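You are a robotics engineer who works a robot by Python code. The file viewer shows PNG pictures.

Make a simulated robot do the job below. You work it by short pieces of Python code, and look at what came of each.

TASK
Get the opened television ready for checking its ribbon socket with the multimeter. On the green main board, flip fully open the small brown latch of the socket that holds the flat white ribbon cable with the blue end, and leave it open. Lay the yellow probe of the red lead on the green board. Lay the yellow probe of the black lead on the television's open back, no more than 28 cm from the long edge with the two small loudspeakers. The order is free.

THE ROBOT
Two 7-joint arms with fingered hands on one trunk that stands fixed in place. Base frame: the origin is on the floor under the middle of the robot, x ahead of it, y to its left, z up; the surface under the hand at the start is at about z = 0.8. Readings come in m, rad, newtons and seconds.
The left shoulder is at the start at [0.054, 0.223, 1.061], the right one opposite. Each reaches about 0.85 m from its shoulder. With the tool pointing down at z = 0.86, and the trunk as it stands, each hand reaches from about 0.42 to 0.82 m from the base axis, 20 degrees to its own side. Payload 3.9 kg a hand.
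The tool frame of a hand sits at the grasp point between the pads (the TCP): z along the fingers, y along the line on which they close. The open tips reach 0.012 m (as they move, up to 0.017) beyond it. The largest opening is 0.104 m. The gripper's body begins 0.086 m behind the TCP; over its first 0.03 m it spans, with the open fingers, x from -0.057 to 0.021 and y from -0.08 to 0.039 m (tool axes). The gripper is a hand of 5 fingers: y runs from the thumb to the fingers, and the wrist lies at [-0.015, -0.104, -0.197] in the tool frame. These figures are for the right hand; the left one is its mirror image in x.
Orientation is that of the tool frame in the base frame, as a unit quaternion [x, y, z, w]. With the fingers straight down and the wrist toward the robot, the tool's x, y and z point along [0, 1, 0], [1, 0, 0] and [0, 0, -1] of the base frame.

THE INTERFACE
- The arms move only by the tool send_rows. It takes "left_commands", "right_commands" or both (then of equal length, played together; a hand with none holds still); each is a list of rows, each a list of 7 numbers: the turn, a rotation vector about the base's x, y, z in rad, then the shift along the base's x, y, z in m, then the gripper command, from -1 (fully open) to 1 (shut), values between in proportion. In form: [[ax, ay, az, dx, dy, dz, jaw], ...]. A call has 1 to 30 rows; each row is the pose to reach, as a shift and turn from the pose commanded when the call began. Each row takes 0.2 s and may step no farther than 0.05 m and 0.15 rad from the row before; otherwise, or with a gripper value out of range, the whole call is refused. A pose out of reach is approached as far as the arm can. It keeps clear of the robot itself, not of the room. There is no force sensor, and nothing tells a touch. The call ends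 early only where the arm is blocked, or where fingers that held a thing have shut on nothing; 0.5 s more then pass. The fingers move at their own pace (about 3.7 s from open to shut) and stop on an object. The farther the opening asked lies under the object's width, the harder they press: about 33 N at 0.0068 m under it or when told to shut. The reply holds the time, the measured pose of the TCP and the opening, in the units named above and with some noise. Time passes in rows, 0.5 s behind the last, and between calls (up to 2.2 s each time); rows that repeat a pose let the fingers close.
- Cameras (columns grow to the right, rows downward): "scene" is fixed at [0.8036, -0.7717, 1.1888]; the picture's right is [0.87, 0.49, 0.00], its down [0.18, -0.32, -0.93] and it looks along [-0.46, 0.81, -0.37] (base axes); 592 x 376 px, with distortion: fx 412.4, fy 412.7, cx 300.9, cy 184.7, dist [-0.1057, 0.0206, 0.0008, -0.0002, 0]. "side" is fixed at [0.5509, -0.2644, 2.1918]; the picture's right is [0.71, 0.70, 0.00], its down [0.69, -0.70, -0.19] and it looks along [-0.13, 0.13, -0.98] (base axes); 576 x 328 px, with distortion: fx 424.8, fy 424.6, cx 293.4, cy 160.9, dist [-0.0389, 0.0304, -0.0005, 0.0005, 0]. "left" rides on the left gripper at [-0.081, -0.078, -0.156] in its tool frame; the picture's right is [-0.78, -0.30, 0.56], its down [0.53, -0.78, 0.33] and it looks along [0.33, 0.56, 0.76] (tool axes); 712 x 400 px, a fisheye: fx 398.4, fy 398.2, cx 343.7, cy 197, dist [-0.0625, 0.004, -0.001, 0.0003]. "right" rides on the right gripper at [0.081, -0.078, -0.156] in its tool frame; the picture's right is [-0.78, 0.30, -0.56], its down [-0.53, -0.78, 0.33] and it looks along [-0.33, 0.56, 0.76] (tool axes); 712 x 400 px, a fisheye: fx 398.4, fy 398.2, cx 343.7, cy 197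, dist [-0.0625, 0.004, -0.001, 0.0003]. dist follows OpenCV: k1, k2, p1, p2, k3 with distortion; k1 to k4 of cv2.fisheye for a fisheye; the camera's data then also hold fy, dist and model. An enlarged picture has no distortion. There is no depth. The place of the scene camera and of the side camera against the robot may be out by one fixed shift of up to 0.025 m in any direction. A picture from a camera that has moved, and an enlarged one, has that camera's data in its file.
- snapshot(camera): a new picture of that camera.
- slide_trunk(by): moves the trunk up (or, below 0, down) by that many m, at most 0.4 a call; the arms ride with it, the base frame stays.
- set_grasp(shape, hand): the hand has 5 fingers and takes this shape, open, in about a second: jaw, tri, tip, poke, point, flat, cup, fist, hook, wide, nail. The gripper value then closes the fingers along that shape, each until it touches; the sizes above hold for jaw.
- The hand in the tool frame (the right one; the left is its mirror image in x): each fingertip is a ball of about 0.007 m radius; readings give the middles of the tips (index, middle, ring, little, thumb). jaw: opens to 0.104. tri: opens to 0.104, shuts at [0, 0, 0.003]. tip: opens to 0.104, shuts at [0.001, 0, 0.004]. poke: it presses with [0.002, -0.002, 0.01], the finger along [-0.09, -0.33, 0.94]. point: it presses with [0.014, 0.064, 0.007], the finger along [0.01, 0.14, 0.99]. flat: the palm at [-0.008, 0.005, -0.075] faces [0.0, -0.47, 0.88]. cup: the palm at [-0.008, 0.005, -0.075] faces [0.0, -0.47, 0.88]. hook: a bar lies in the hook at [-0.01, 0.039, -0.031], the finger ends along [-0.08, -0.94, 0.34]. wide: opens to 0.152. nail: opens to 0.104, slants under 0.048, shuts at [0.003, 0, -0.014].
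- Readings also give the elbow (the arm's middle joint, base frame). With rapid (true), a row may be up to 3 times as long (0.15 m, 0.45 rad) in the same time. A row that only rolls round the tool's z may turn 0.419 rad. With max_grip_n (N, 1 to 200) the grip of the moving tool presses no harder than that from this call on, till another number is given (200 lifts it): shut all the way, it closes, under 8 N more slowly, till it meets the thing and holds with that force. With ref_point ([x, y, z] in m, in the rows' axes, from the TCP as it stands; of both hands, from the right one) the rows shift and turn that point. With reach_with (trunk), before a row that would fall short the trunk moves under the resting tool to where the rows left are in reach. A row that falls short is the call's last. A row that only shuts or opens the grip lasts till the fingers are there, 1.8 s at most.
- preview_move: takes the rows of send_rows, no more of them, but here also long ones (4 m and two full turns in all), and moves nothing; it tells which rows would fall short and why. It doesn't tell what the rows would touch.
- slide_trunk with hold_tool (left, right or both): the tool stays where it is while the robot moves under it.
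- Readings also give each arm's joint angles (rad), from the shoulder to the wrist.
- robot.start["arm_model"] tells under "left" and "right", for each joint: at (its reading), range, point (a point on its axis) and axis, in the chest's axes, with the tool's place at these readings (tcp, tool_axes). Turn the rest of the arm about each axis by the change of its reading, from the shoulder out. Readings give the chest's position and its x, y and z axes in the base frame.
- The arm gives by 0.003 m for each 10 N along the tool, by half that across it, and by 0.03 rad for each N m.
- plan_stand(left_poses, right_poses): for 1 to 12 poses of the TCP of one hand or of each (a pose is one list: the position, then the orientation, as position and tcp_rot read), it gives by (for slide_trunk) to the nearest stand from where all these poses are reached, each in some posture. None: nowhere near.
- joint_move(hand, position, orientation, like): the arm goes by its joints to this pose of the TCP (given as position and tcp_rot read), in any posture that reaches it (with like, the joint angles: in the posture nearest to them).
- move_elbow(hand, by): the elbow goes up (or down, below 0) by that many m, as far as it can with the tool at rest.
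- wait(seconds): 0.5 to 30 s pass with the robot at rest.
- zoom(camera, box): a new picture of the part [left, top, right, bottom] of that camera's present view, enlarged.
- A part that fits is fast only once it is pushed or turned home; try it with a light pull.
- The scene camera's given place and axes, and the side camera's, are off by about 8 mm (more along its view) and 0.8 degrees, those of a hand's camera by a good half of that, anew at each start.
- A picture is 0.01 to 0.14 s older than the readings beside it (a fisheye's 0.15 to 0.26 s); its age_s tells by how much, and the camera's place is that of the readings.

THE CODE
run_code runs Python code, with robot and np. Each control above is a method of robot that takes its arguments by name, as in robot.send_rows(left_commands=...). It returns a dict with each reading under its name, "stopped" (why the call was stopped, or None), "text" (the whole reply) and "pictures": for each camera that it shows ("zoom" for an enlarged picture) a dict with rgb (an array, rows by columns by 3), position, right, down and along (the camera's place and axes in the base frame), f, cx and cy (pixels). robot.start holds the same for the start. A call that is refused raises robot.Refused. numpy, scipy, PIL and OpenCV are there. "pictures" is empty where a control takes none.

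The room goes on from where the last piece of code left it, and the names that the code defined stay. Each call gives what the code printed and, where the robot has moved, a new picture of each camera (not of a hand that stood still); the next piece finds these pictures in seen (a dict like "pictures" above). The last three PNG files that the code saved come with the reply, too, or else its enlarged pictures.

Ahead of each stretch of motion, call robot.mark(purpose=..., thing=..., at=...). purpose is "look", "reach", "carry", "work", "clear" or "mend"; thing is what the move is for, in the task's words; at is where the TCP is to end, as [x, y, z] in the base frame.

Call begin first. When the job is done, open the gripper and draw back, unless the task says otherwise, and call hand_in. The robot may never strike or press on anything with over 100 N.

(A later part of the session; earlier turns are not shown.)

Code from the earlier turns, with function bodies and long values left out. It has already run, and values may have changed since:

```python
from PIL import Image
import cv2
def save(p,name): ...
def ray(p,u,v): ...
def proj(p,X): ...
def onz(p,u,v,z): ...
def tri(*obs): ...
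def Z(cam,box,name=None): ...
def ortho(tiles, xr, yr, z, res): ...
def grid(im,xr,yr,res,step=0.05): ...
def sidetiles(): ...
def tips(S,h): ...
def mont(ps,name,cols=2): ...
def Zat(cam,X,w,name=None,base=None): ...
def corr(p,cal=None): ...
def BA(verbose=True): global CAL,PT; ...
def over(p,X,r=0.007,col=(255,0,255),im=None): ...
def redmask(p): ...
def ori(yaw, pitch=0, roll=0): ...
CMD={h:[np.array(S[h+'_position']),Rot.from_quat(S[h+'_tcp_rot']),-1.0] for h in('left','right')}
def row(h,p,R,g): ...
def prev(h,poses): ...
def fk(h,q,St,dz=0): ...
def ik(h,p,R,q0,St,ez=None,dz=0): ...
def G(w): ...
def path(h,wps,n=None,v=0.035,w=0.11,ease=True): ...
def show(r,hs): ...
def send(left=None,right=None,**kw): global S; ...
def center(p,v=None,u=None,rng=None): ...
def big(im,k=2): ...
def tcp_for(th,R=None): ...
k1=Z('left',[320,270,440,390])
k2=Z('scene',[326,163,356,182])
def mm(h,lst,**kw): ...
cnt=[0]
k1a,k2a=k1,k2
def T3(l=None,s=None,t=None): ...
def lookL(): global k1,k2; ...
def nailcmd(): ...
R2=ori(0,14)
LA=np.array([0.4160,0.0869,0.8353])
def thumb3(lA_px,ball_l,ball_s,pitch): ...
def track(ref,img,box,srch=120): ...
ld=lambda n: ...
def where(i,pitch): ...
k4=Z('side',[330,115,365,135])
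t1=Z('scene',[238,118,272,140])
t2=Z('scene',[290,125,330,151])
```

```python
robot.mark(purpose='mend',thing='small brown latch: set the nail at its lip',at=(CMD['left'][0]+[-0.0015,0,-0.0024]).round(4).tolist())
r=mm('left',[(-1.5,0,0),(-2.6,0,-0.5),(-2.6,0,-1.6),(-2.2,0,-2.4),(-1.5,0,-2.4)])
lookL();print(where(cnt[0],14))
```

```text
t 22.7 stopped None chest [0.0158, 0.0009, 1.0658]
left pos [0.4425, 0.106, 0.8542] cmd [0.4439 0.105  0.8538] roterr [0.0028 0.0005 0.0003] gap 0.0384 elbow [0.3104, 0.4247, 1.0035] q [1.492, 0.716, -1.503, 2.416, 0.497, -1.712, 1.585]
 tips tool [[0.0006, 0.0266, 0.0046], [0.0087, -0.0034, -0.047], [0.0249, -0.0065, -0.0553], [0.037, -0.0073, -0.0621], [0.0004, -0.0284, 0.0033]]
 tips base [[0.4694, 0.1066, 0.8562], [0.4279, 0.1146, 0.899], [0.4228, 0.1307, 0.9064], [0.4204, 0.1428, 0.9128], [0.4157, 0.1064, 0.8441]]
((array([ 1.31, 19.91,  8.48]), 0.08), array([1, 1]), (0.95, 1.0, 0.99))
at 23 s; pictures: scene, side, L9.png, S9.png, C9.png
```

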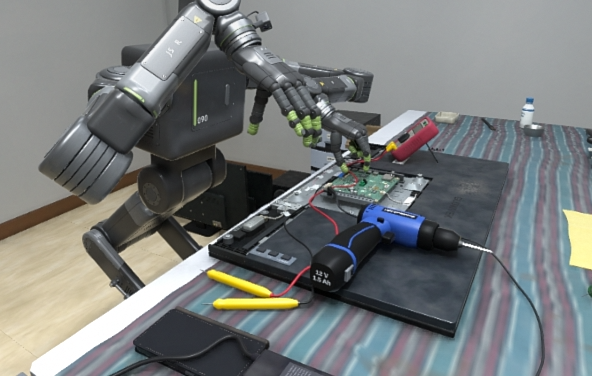

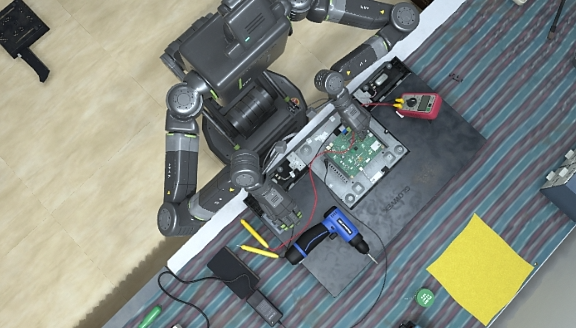

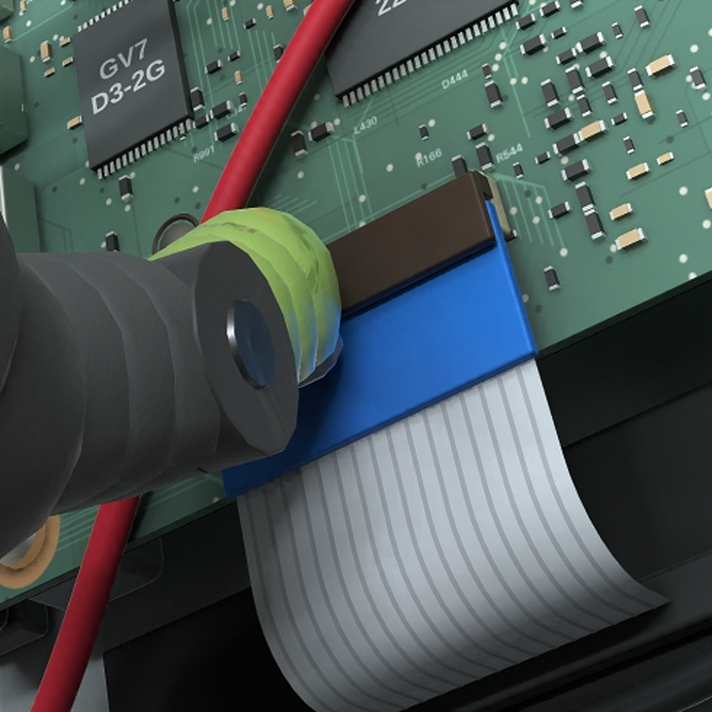

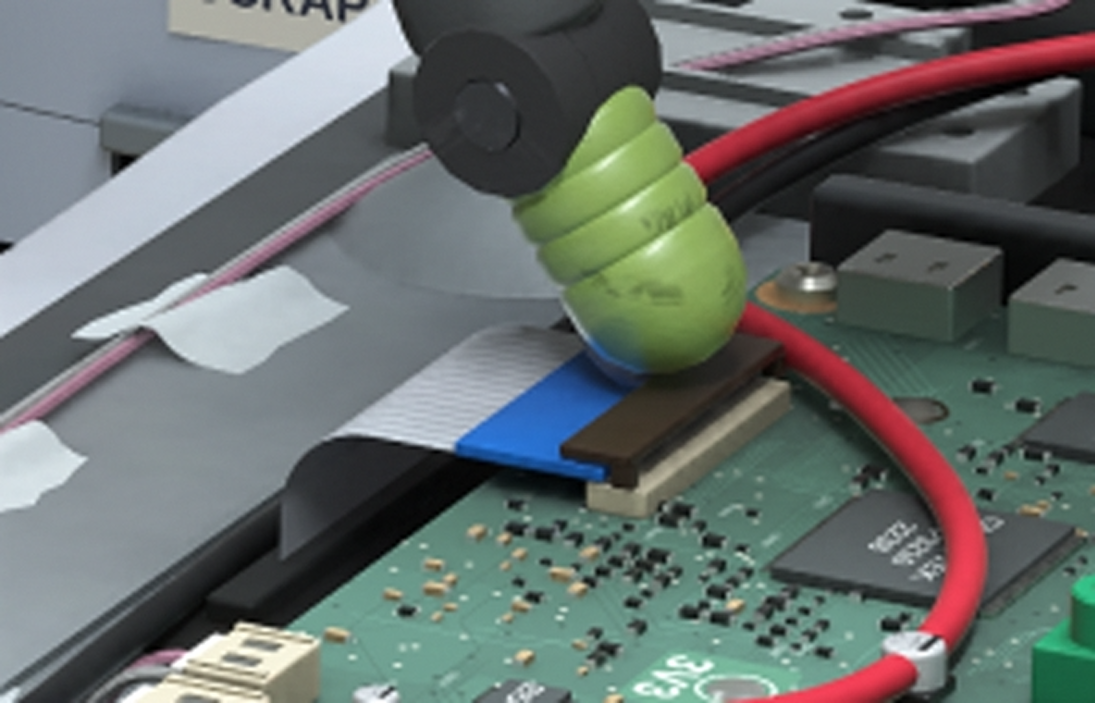

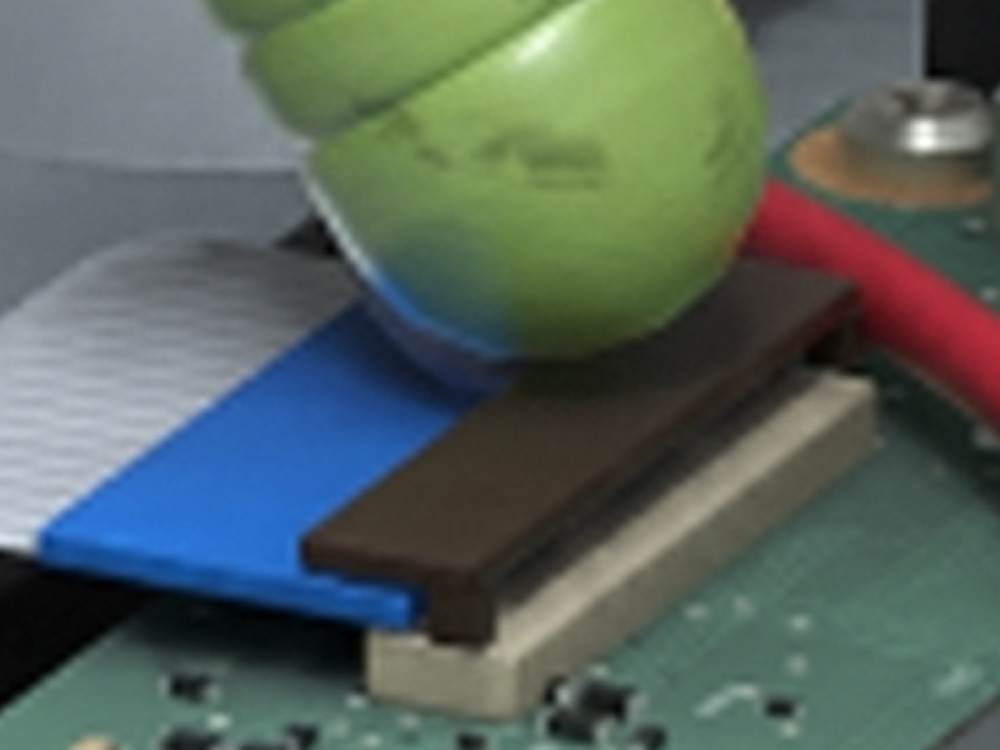

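```python
robot.mark(purpose='work',thing='small brown latch: flip it open',at=(CMD['left'][0]+[0.0028,0,-0.0004]).round(4).tolist())
r=mm('left',[(0.8,0,-0.3),(1.6,0,-0.4),(2.3,0,-0.4),(2.8,0,-0.4)])
lookL();print(where(cnt[0],14))
```

```text
t 23.9 stopped None chest [0.0148, -0.001, 1.0664]
left pos [0.4441, 0.1061, 0.8545] cmd [0.4467 0.105  0.8534] roterr [0.004  0.0018 0.0019] gap 0.0413 elbow [0.3058, 0.4247, 1.0029] q [1.492, 0.716, -1.499, 2.405, 0.501, -1.702, 1.578]
 tips tool [[0.0006, 0.0266, 0.0046], [0.0087, -0.0034, -0.047], [0.0249, -0.0065, -0.0553], [0.037, -0.0073, -0.0621], [0.0004, -0.0298, 0.0033]]
 tips base [[0.471, 0.1067, 0.8564], [0.4295, 0.1146, 0.8993], [0.4245, 0.1308, 0.9067], [0.422, 0.1428, 0.9132], [0.416, 0.1065, 0.8441]]
((array([ 1.32, 19.51,  8.56]), 0.01), array([ 5, 27]), (0.94, 1.0, 0.99))
at 24 s; pictures: scene, side, L10.png, S10.png, C10.png
```

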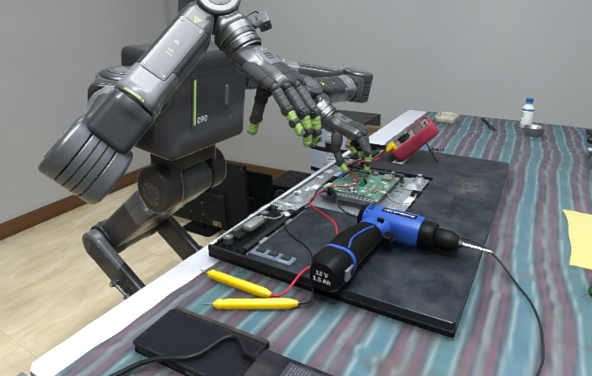

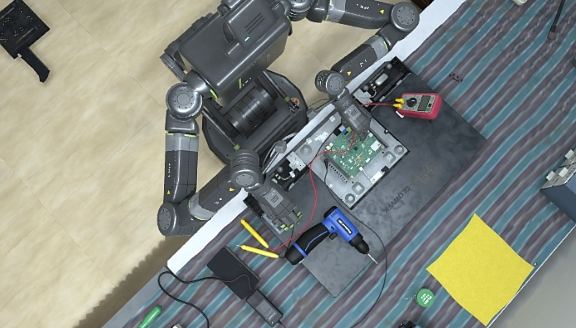

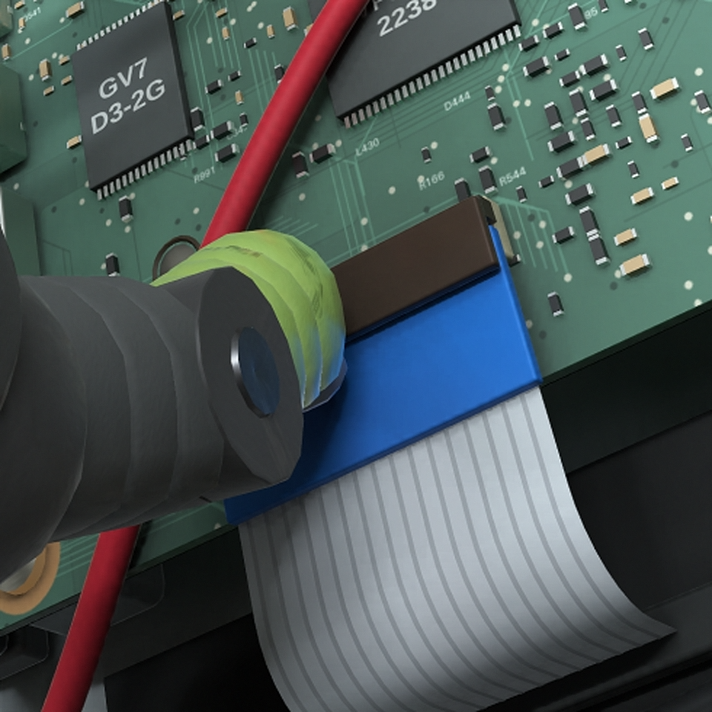

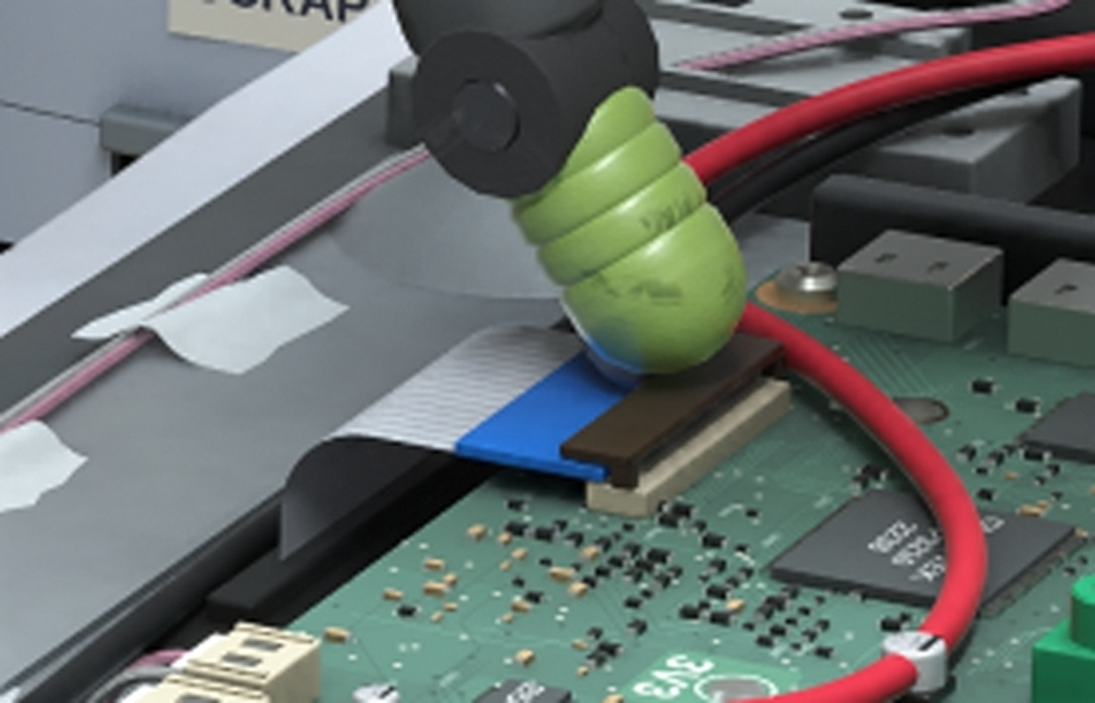

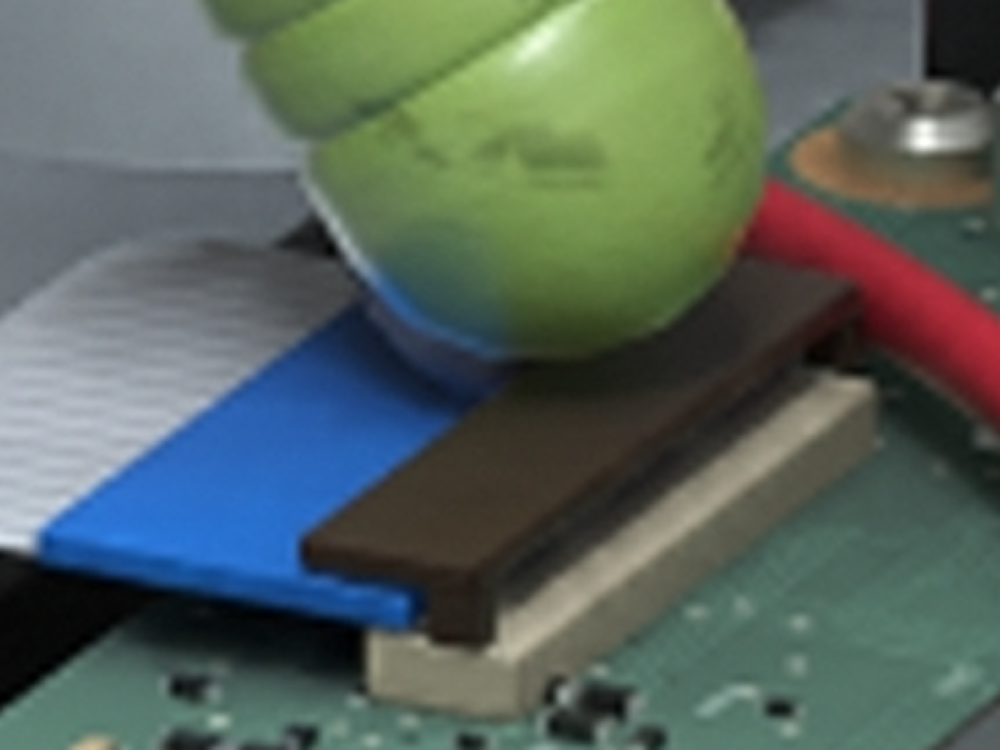

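```python
r=mm('left',[(0.4,0,0.4),(0.7,0,1.0),(0.9,0,1.7),(1.1,0,2.4)])
lookL();print(where(cnt[0],14))
```

```text
t 25.4 stopped None chest [0.0163, -0.0006, 1.0662]
left pos [0.4461, 0.106, 0.855] cmd [0.4478 0.105  0.8558] roterr [0.0028 0.0005 0.0003] gap 0.0373 elbow [0.3072, 0.4235, 1.0013] q [1.494, 0.716, -1.499, 2.405, 0.499, -1.703, 1.578]
 tips tool [[0.0006, 0.0266, 0.0046], [0.0087, -0.0034, -0.047], [0.0249, -0.0065, -0.0553], [0.037, -0.0073, -0.0621], [0.0003, -0.0282, 0.0028]]
 tips base [[0.473, 0.1066, 0.857], [0.4315, 0.1146, 0.8998], [0.4264, 0.1307, 0.9072], [0.424, 0.1428, 0.9136], [0.4194, 0.1063, 0.8455]]
((array([ 7.09, 17.97, 10.26]), 0.6), array([  0, -25]), (0.88, 1.0, 0.99))
at 25 s; pictures: scene, left, side, L11.png, S11.png, C11.png
```

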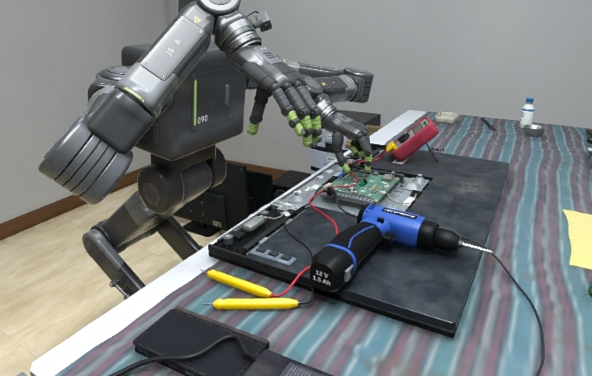

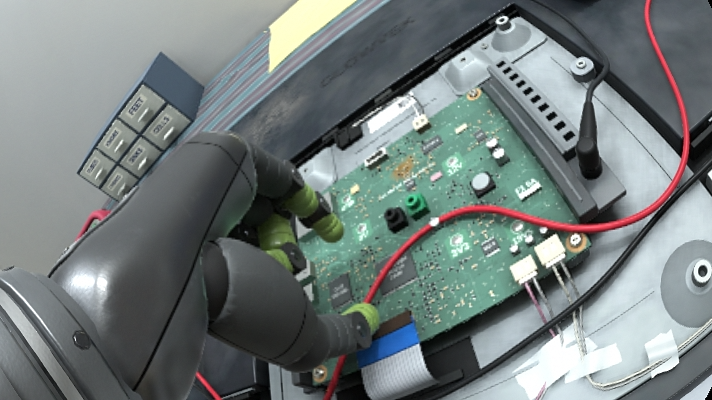

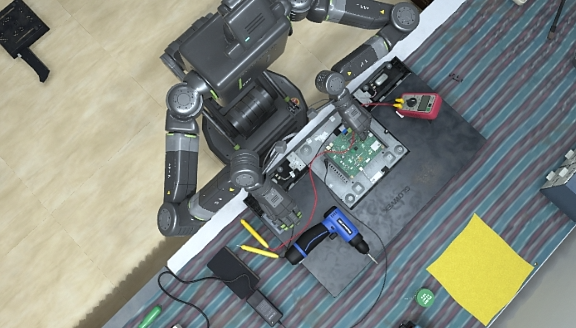

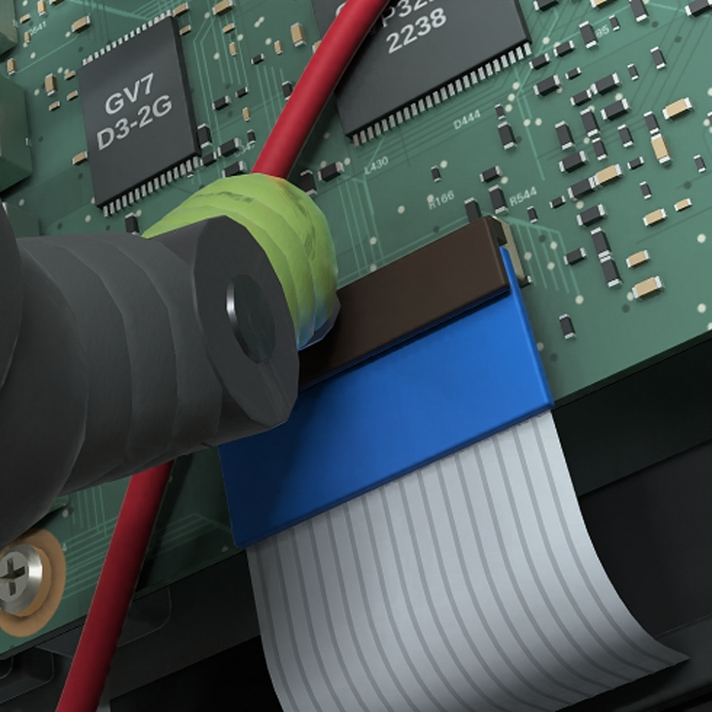

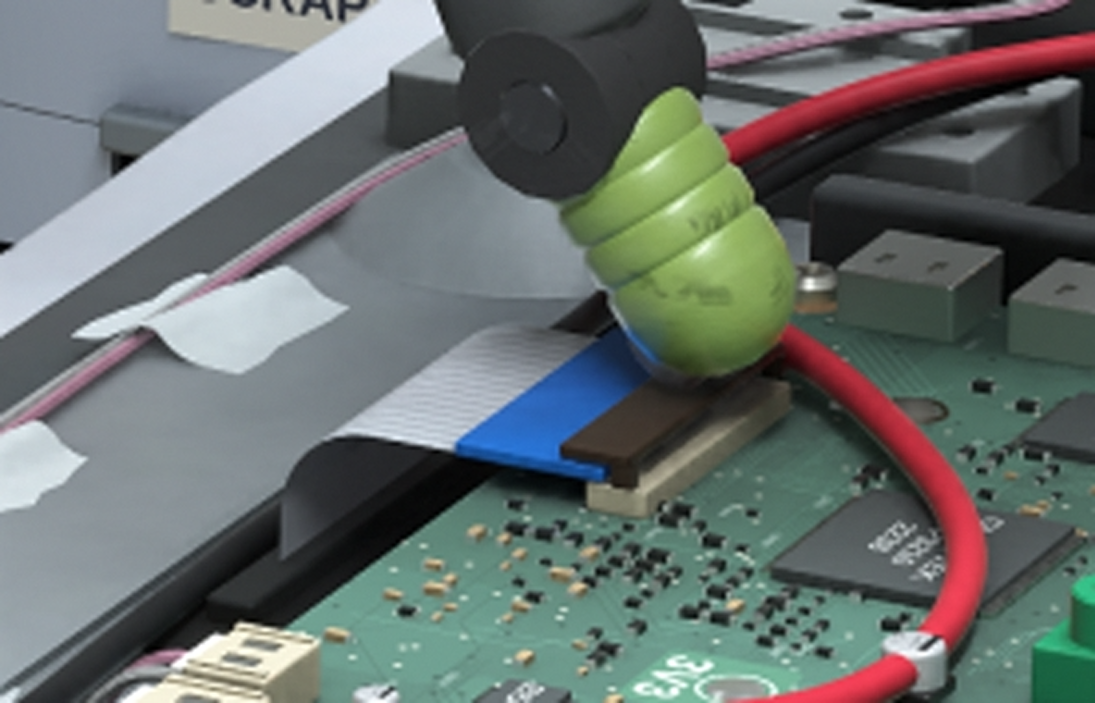

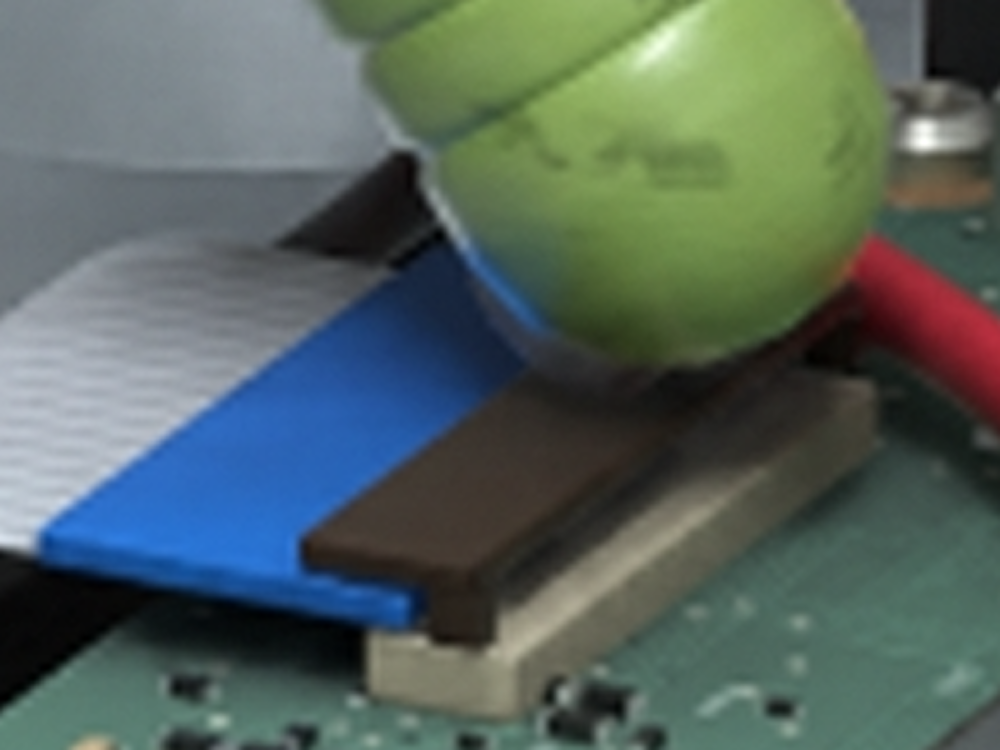

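```python
R3=ori(0,10); TH=np.array([0,-0.0503,0.0024])
goal=tcp_for([0.4170,0.0755,0.8405],R3)
robot.mark(purpose='mend',thing='small brown latch: thumb pad to its free corner',at=goal.round(4).tolist())
p0=CMD['left'][0]
r=send(left=path('left',[(p0+[0.002,-0.002,0.005],R2,G(0.045)),(goal+[-0.001,0.0,0.009],R3,G(0.083)),(goal,R3,G(0.085))],n=11))
def lookL():
    global k1,k2,k4
    k1=Z('left',[320,290,430,400]); k2=Z('scene',[326,163,356,182]); k4=Z('side',[330,118,365,138])
    cnt[0]+=1
    save(k1,'L%d.png'%cnt[0]); Image.fromarray(big(k2,1.85)).save('S%d.png'%cnt[0]); Image.fromarray(big(k4,1.5)).save('T%d.png'%cnt[0])
lookL()
```

```text
t 28.1 stopped None chest [0.0166, -0.0008, 1.0662]
left pos [0.4642, 0.0757, 0.8502] cmd [0.4661 0.0755 0.8516] roterr [ 0.0083 -0.001   0.0021] gap 0.086 elbow [0.3299, 0.3913, 1.0027] q [1.513, 0.602, -1.48, 2.267, 0.588, -1.695, 1.557]
 tips tool [[0.001, 0.0489, 0.0037], [0.0087, -0.0034, -0.047], [0.0249, -0.0065, -0.0553], [0.037, -0.0073, -0.0621], [0.0001, -0.0494, 0.0037]]
 tips base [[0.513, 0.0768, 0.8551], [0.4526, 0.084, 0.896], [0.4481, 0.1001, 0.9037], [0.4461, 0.1122, 0.9104], [0.4162, 0.0758, 0.8379]]
at 28 s; pictures: scene, left, side, L12.png, S12.png, T12.png
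```

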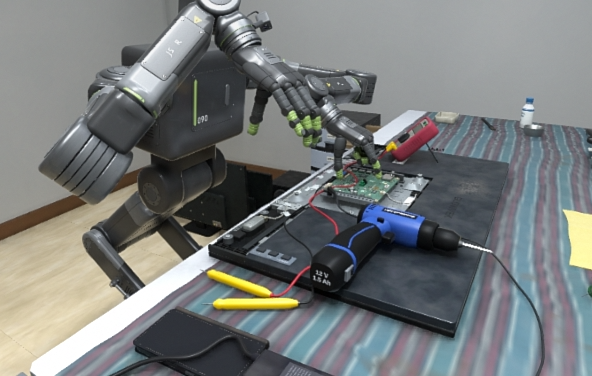

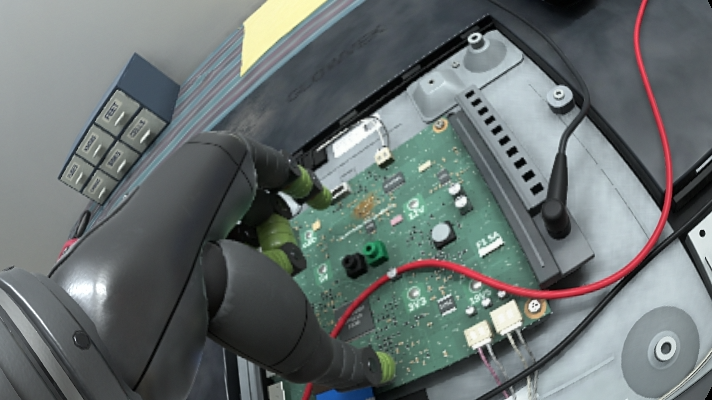

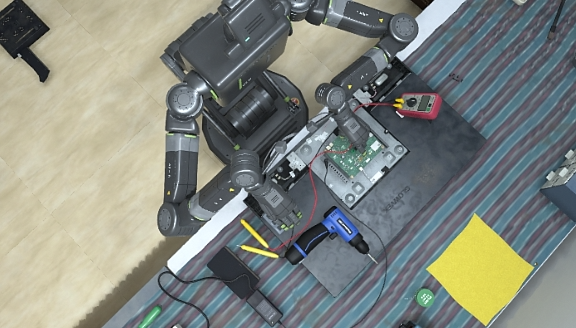

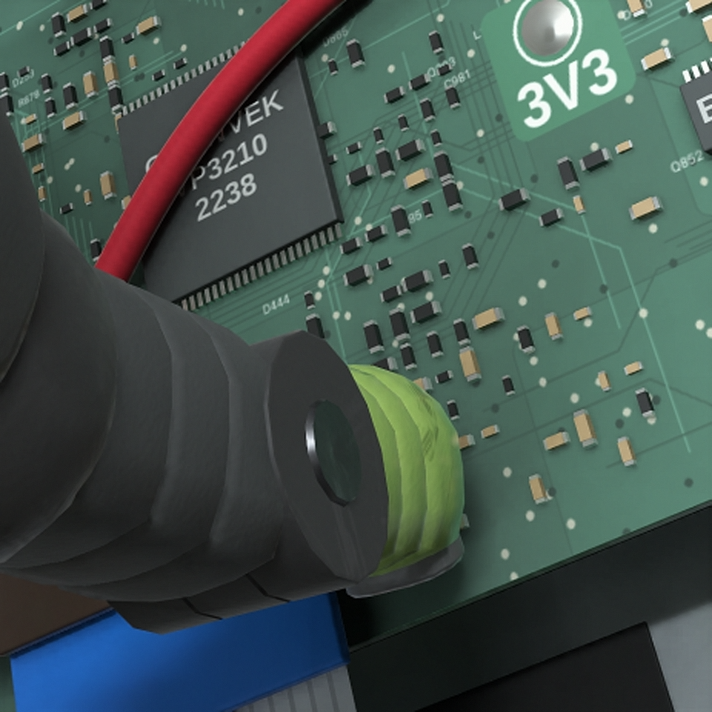

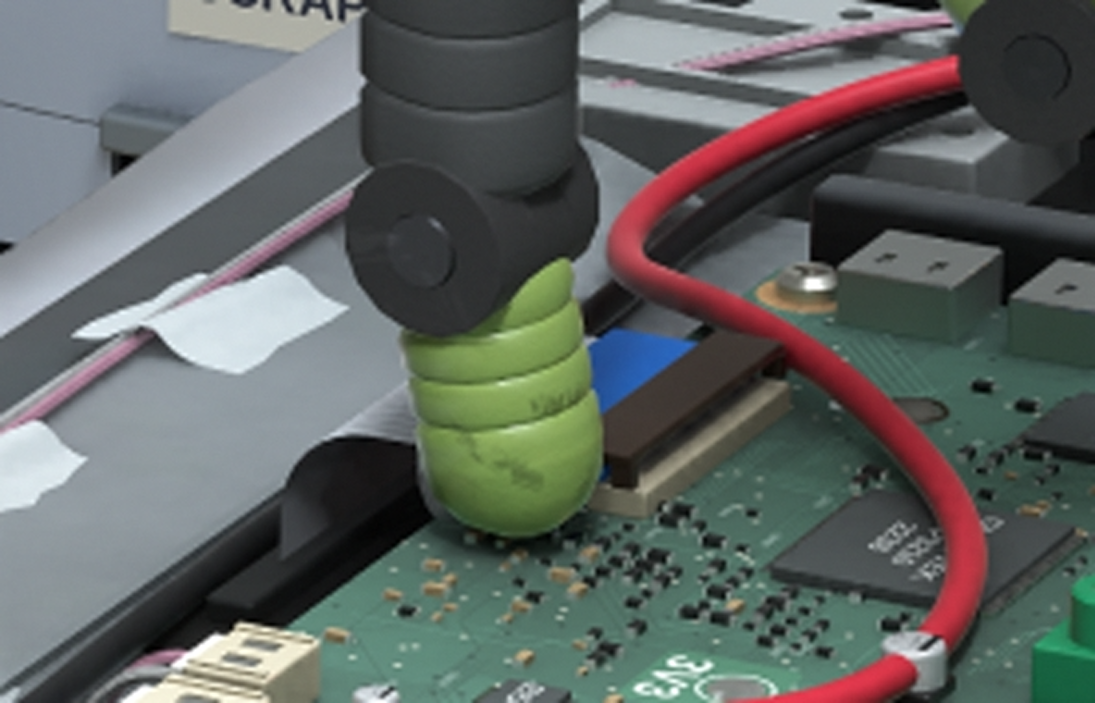

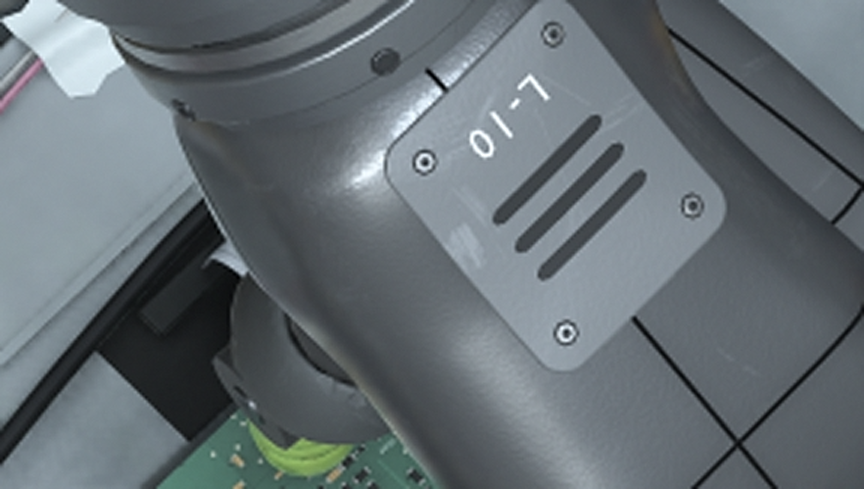

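```python
BLA=tri((corr(k1a),488,259),(corr(k2a),457.5/1.85-.5,443.5/1.85-.5))[0];print(BLA)
def rel(bl_px,l,s):
    q=corr(k1);o,dv=ray(q,*bl_px); q['position']=BLA-dv*np.linalg.norm(BLA-k1['position'])
    X,e=tri((q,*l),(corr(k2),(s[0]+.5)/1.85-.5,(s[1]+.5)/1.85-.5))
    return ((X-LA)*1000).round(2),round(e[0]*1000,2)
print('ball',rel((345,660),(378,460),(515,450)))
print('chip corner',rel((345,660),(341,215),(771,566)))
print('smd',rel((345,660),(539,488),(433,566)),rel((345,660),(626,450),(393,594)),rel((345,660),(488,318),(582,600)))
```

```text
[0.4055 0.0871 0.8335]
ball (array([  0.27, -10.19,   3.16]), 0.26)
chip corner (array([24.07, -8.25, -4.65]), 0.19)
smd (array([ -3.74, -18.74,  -5.8 ]), 0.16) (array([ -3.87, -26.95,  -5.63]), 0.13) (array([ 10.56, -18.44,  -6.62]), 0.05)
at 28 s; pictures: none, as the robot has not moved
```

```python
robot.mark(purpose='work',thing='small brown latch: flip it open by its free corner',at=(CMD['left'][0]+[0.0003,0.006,-0.001]).round(4).tolist())
r=mm('left',[(0.2,1.2,-0.9),(0.3,2.8,-1.1),(0.3,4.5,-1.1),(0.3,6.0,-1.1)])
lookL()
```

```text
t 29.4 stopped None chest [0.0163, -0.0011, 1.0663]
left pos [0.4655, 0.0824, 0.8498] cmd [0.4664 0.0815 0.8505] roterr [ 0.0054 -0.0012  0.0033] gap 0.0863 elbow [0.3234, 0.3999, 1.006] q [1.508, 0.625, -1.477, 2.271, 0.59, -1.681, 1.548]
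 tips tool [[0.001, 0.0489, 0.0037], [0.0087, -0.0034, -0.047], [0.0249, -0.0065, -0.0553], [0.037, -0.0073, -0.0621], [-0.0017, -0.0511, 0.0022]]
 tips base [[0.5143, 0.0835, 0.8547], [0.4539, 0.0908, 0.8955], [0.4494, 0.107, 0.9032], [0.4473, 0.119, 0.9099], [0.4156, 0.0806, 0.8387]]
at 29 s; pictures: scene, left, side, L13.png, S13.png, T13.png
```

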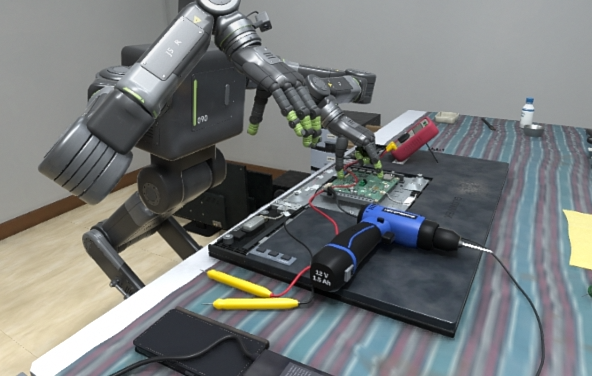

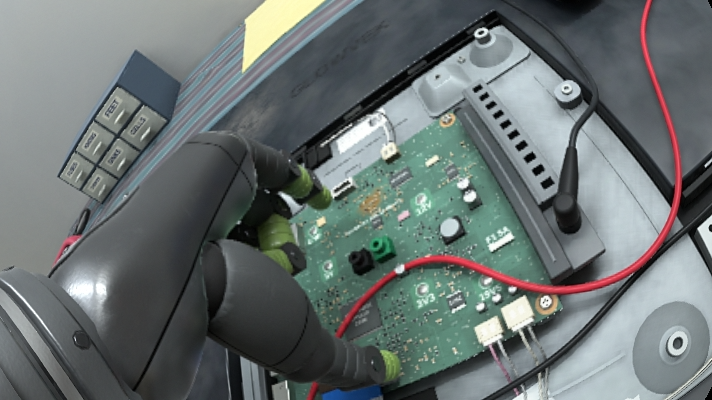

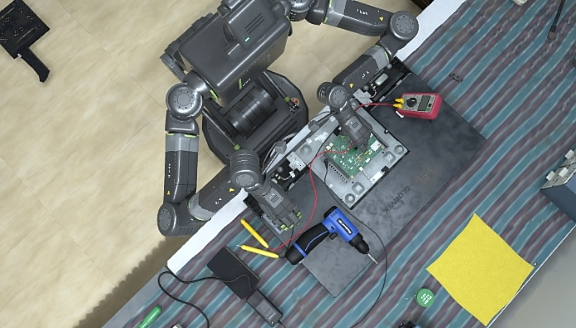

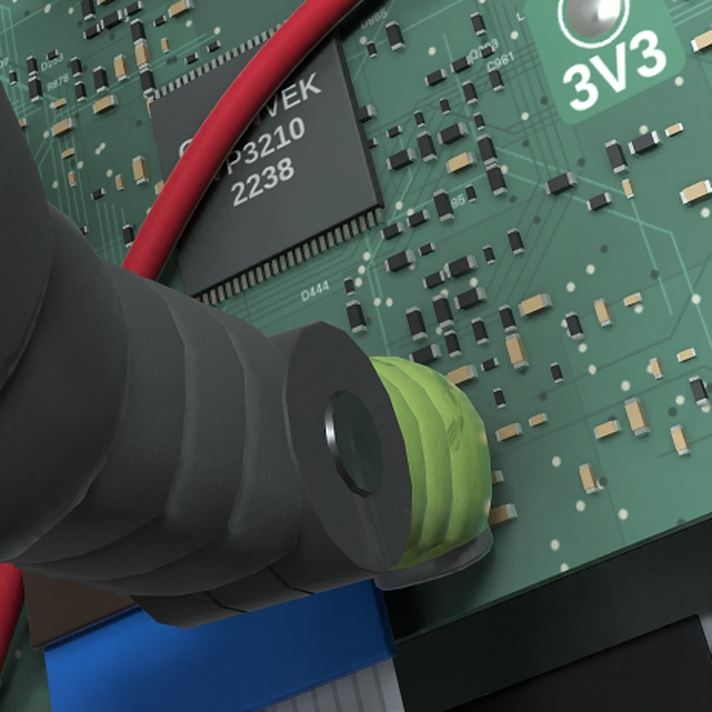

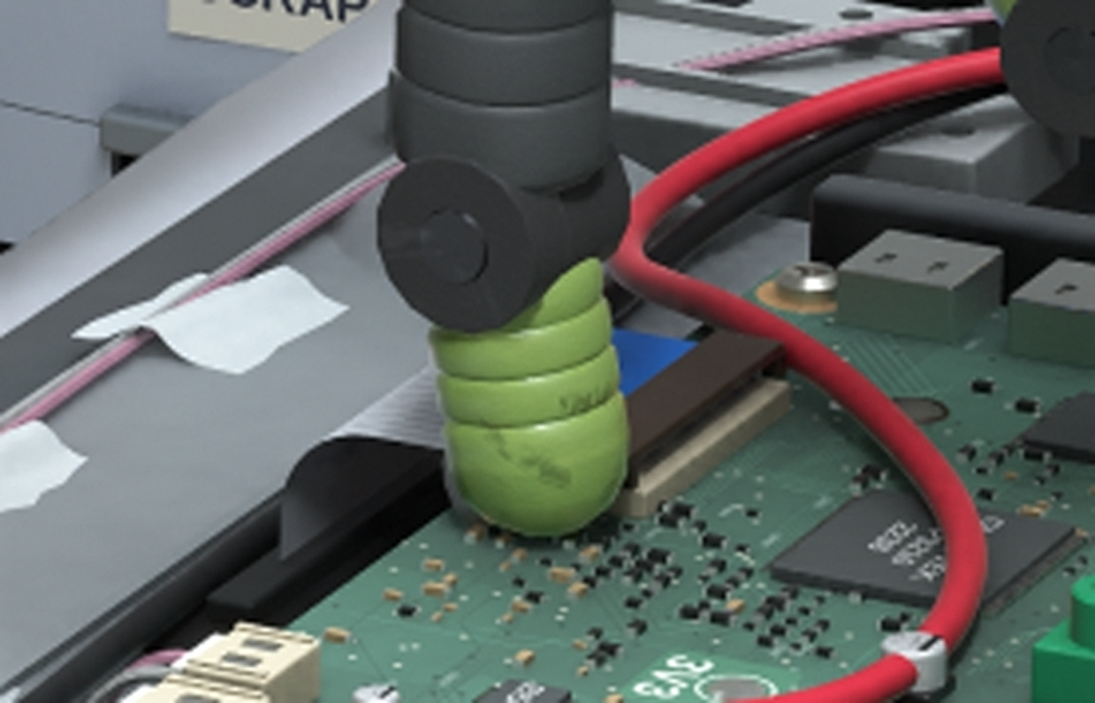

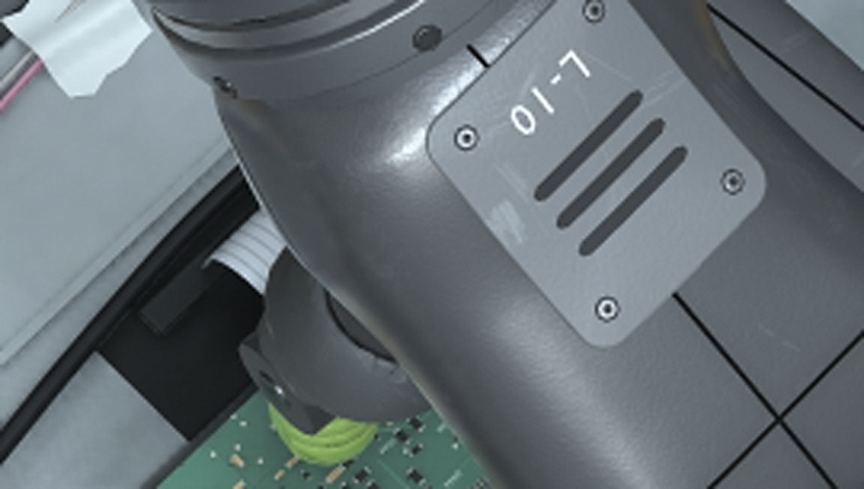

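```python
print('ball',rel((391,654),(405,451),(541,449)))
r=mm('left',[(0,1.5,0),(0,3.0,0),(0.1,3.3,0.8),(0.3,3.3,1.6),(0.6,3.3,2.3),(0.9,3.3,2.9)])
lookL()
```

```text
ball (array([ 1.39, -7.77,  2.41]), 0.12)
t 31.2 stopped None chest [0.0163, -0.0019, 1.0675]
left pos [0.4682, 0.0836, 0.8523] cmd [0.4673 0.0848 0.8534] roterr [-0.0006  0.0018  0.007 ] gap 0.0863 elbow [0.3257, 0.4002, 1.003] q [1.51, 0.632, -1.468, 2.272, 0.597, -1.676, 1.545]
 tips tool [[0.001, 0.0489, 0.0037], [0.0087, -0.0034, -0.047], [0.0249, -0.0065, -0.0553], [0.037, -0.0073, -0.0621], [-0.0017, -0.0511, 0.0022]]
 tips base [[0.517, 0.0849, 0.8571], [0.4567, 0.0922, 0.898], [0.4521, 0.1084, 0.9056], [0.4501, 0.1205, 0.9122], [0.4183, 0.0815, 0.8414]]
at 31 s; pictures: scene, side, L14.png, S14.png, T14.png
```

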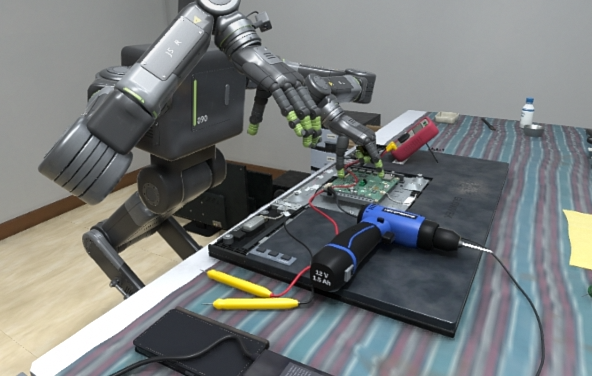

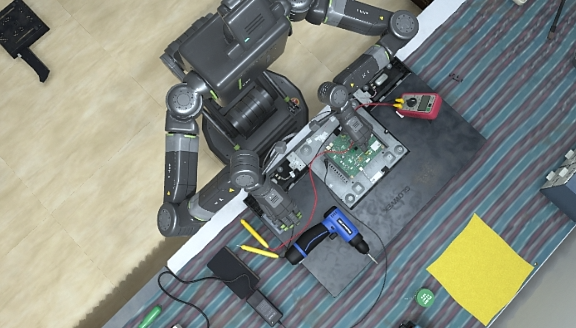

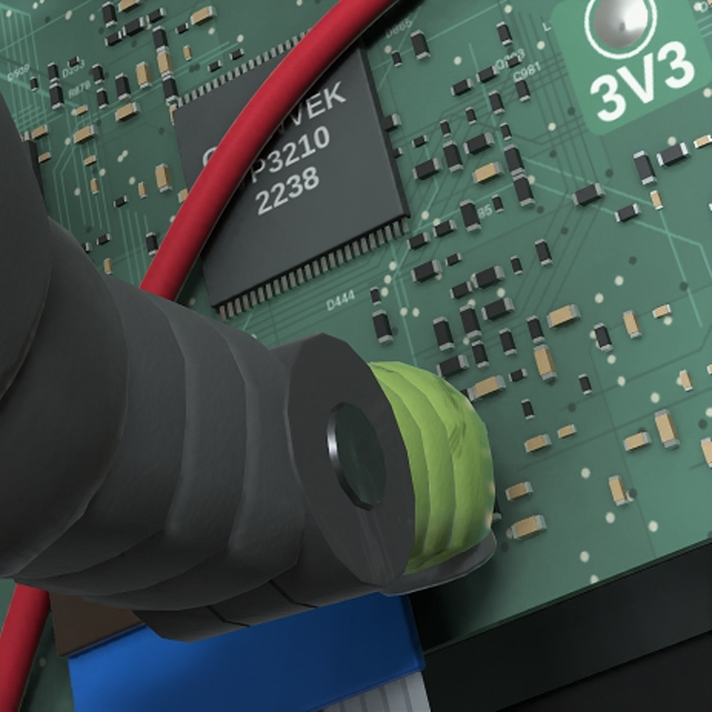

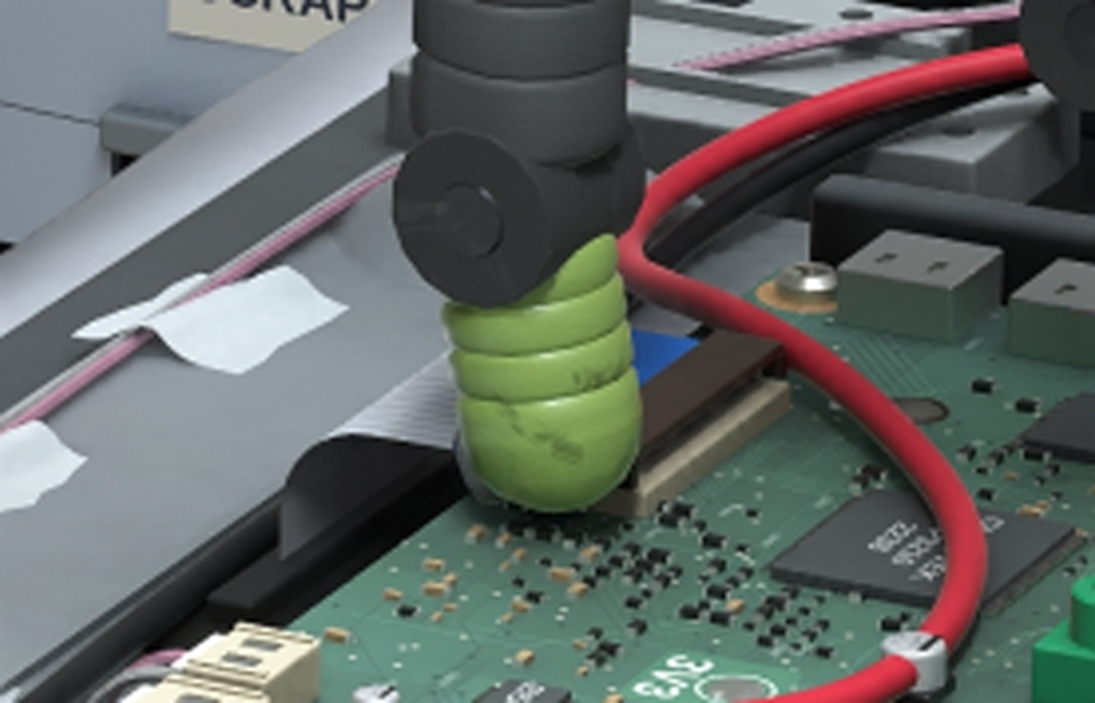

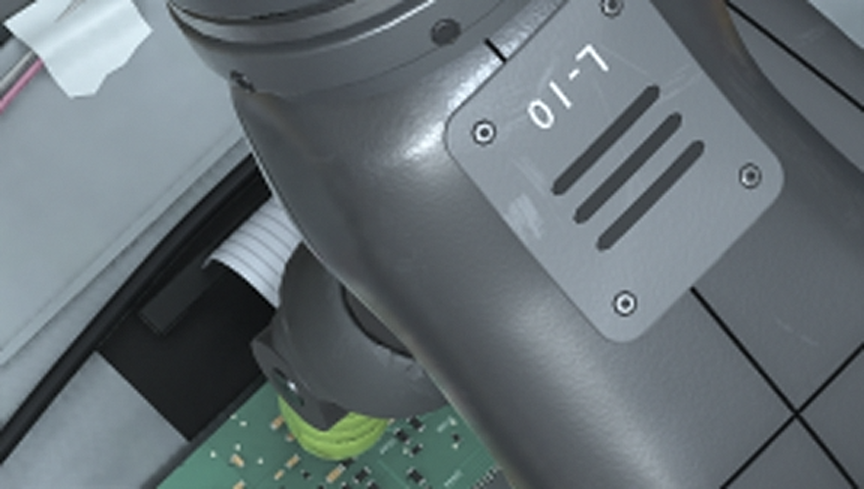

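```python
print('ball',rel((420,666),(408,456),(556,424)))
ids=[2,4,12,13,14]
cr=[ld('S%d.png'%i)[310:450,630:810] for i in ids]
df=np.clip(128+4*(cr[4].astype(int)-cr[2].astype(int)),0,255).astype(np.uint8)
mont([big(np.clip(c*1.3,0,255).astype(np.uint8),3.3) for c in cr]+[big(df,3.3)],'e1.png',3)
u1=Z('left',[300,360,340,400],'e2.png')
```

```text
ball (array([ 2.17, -6.63,  4.49]), 0.25)
at 31 s; pictures: e1.png, e2.png
```

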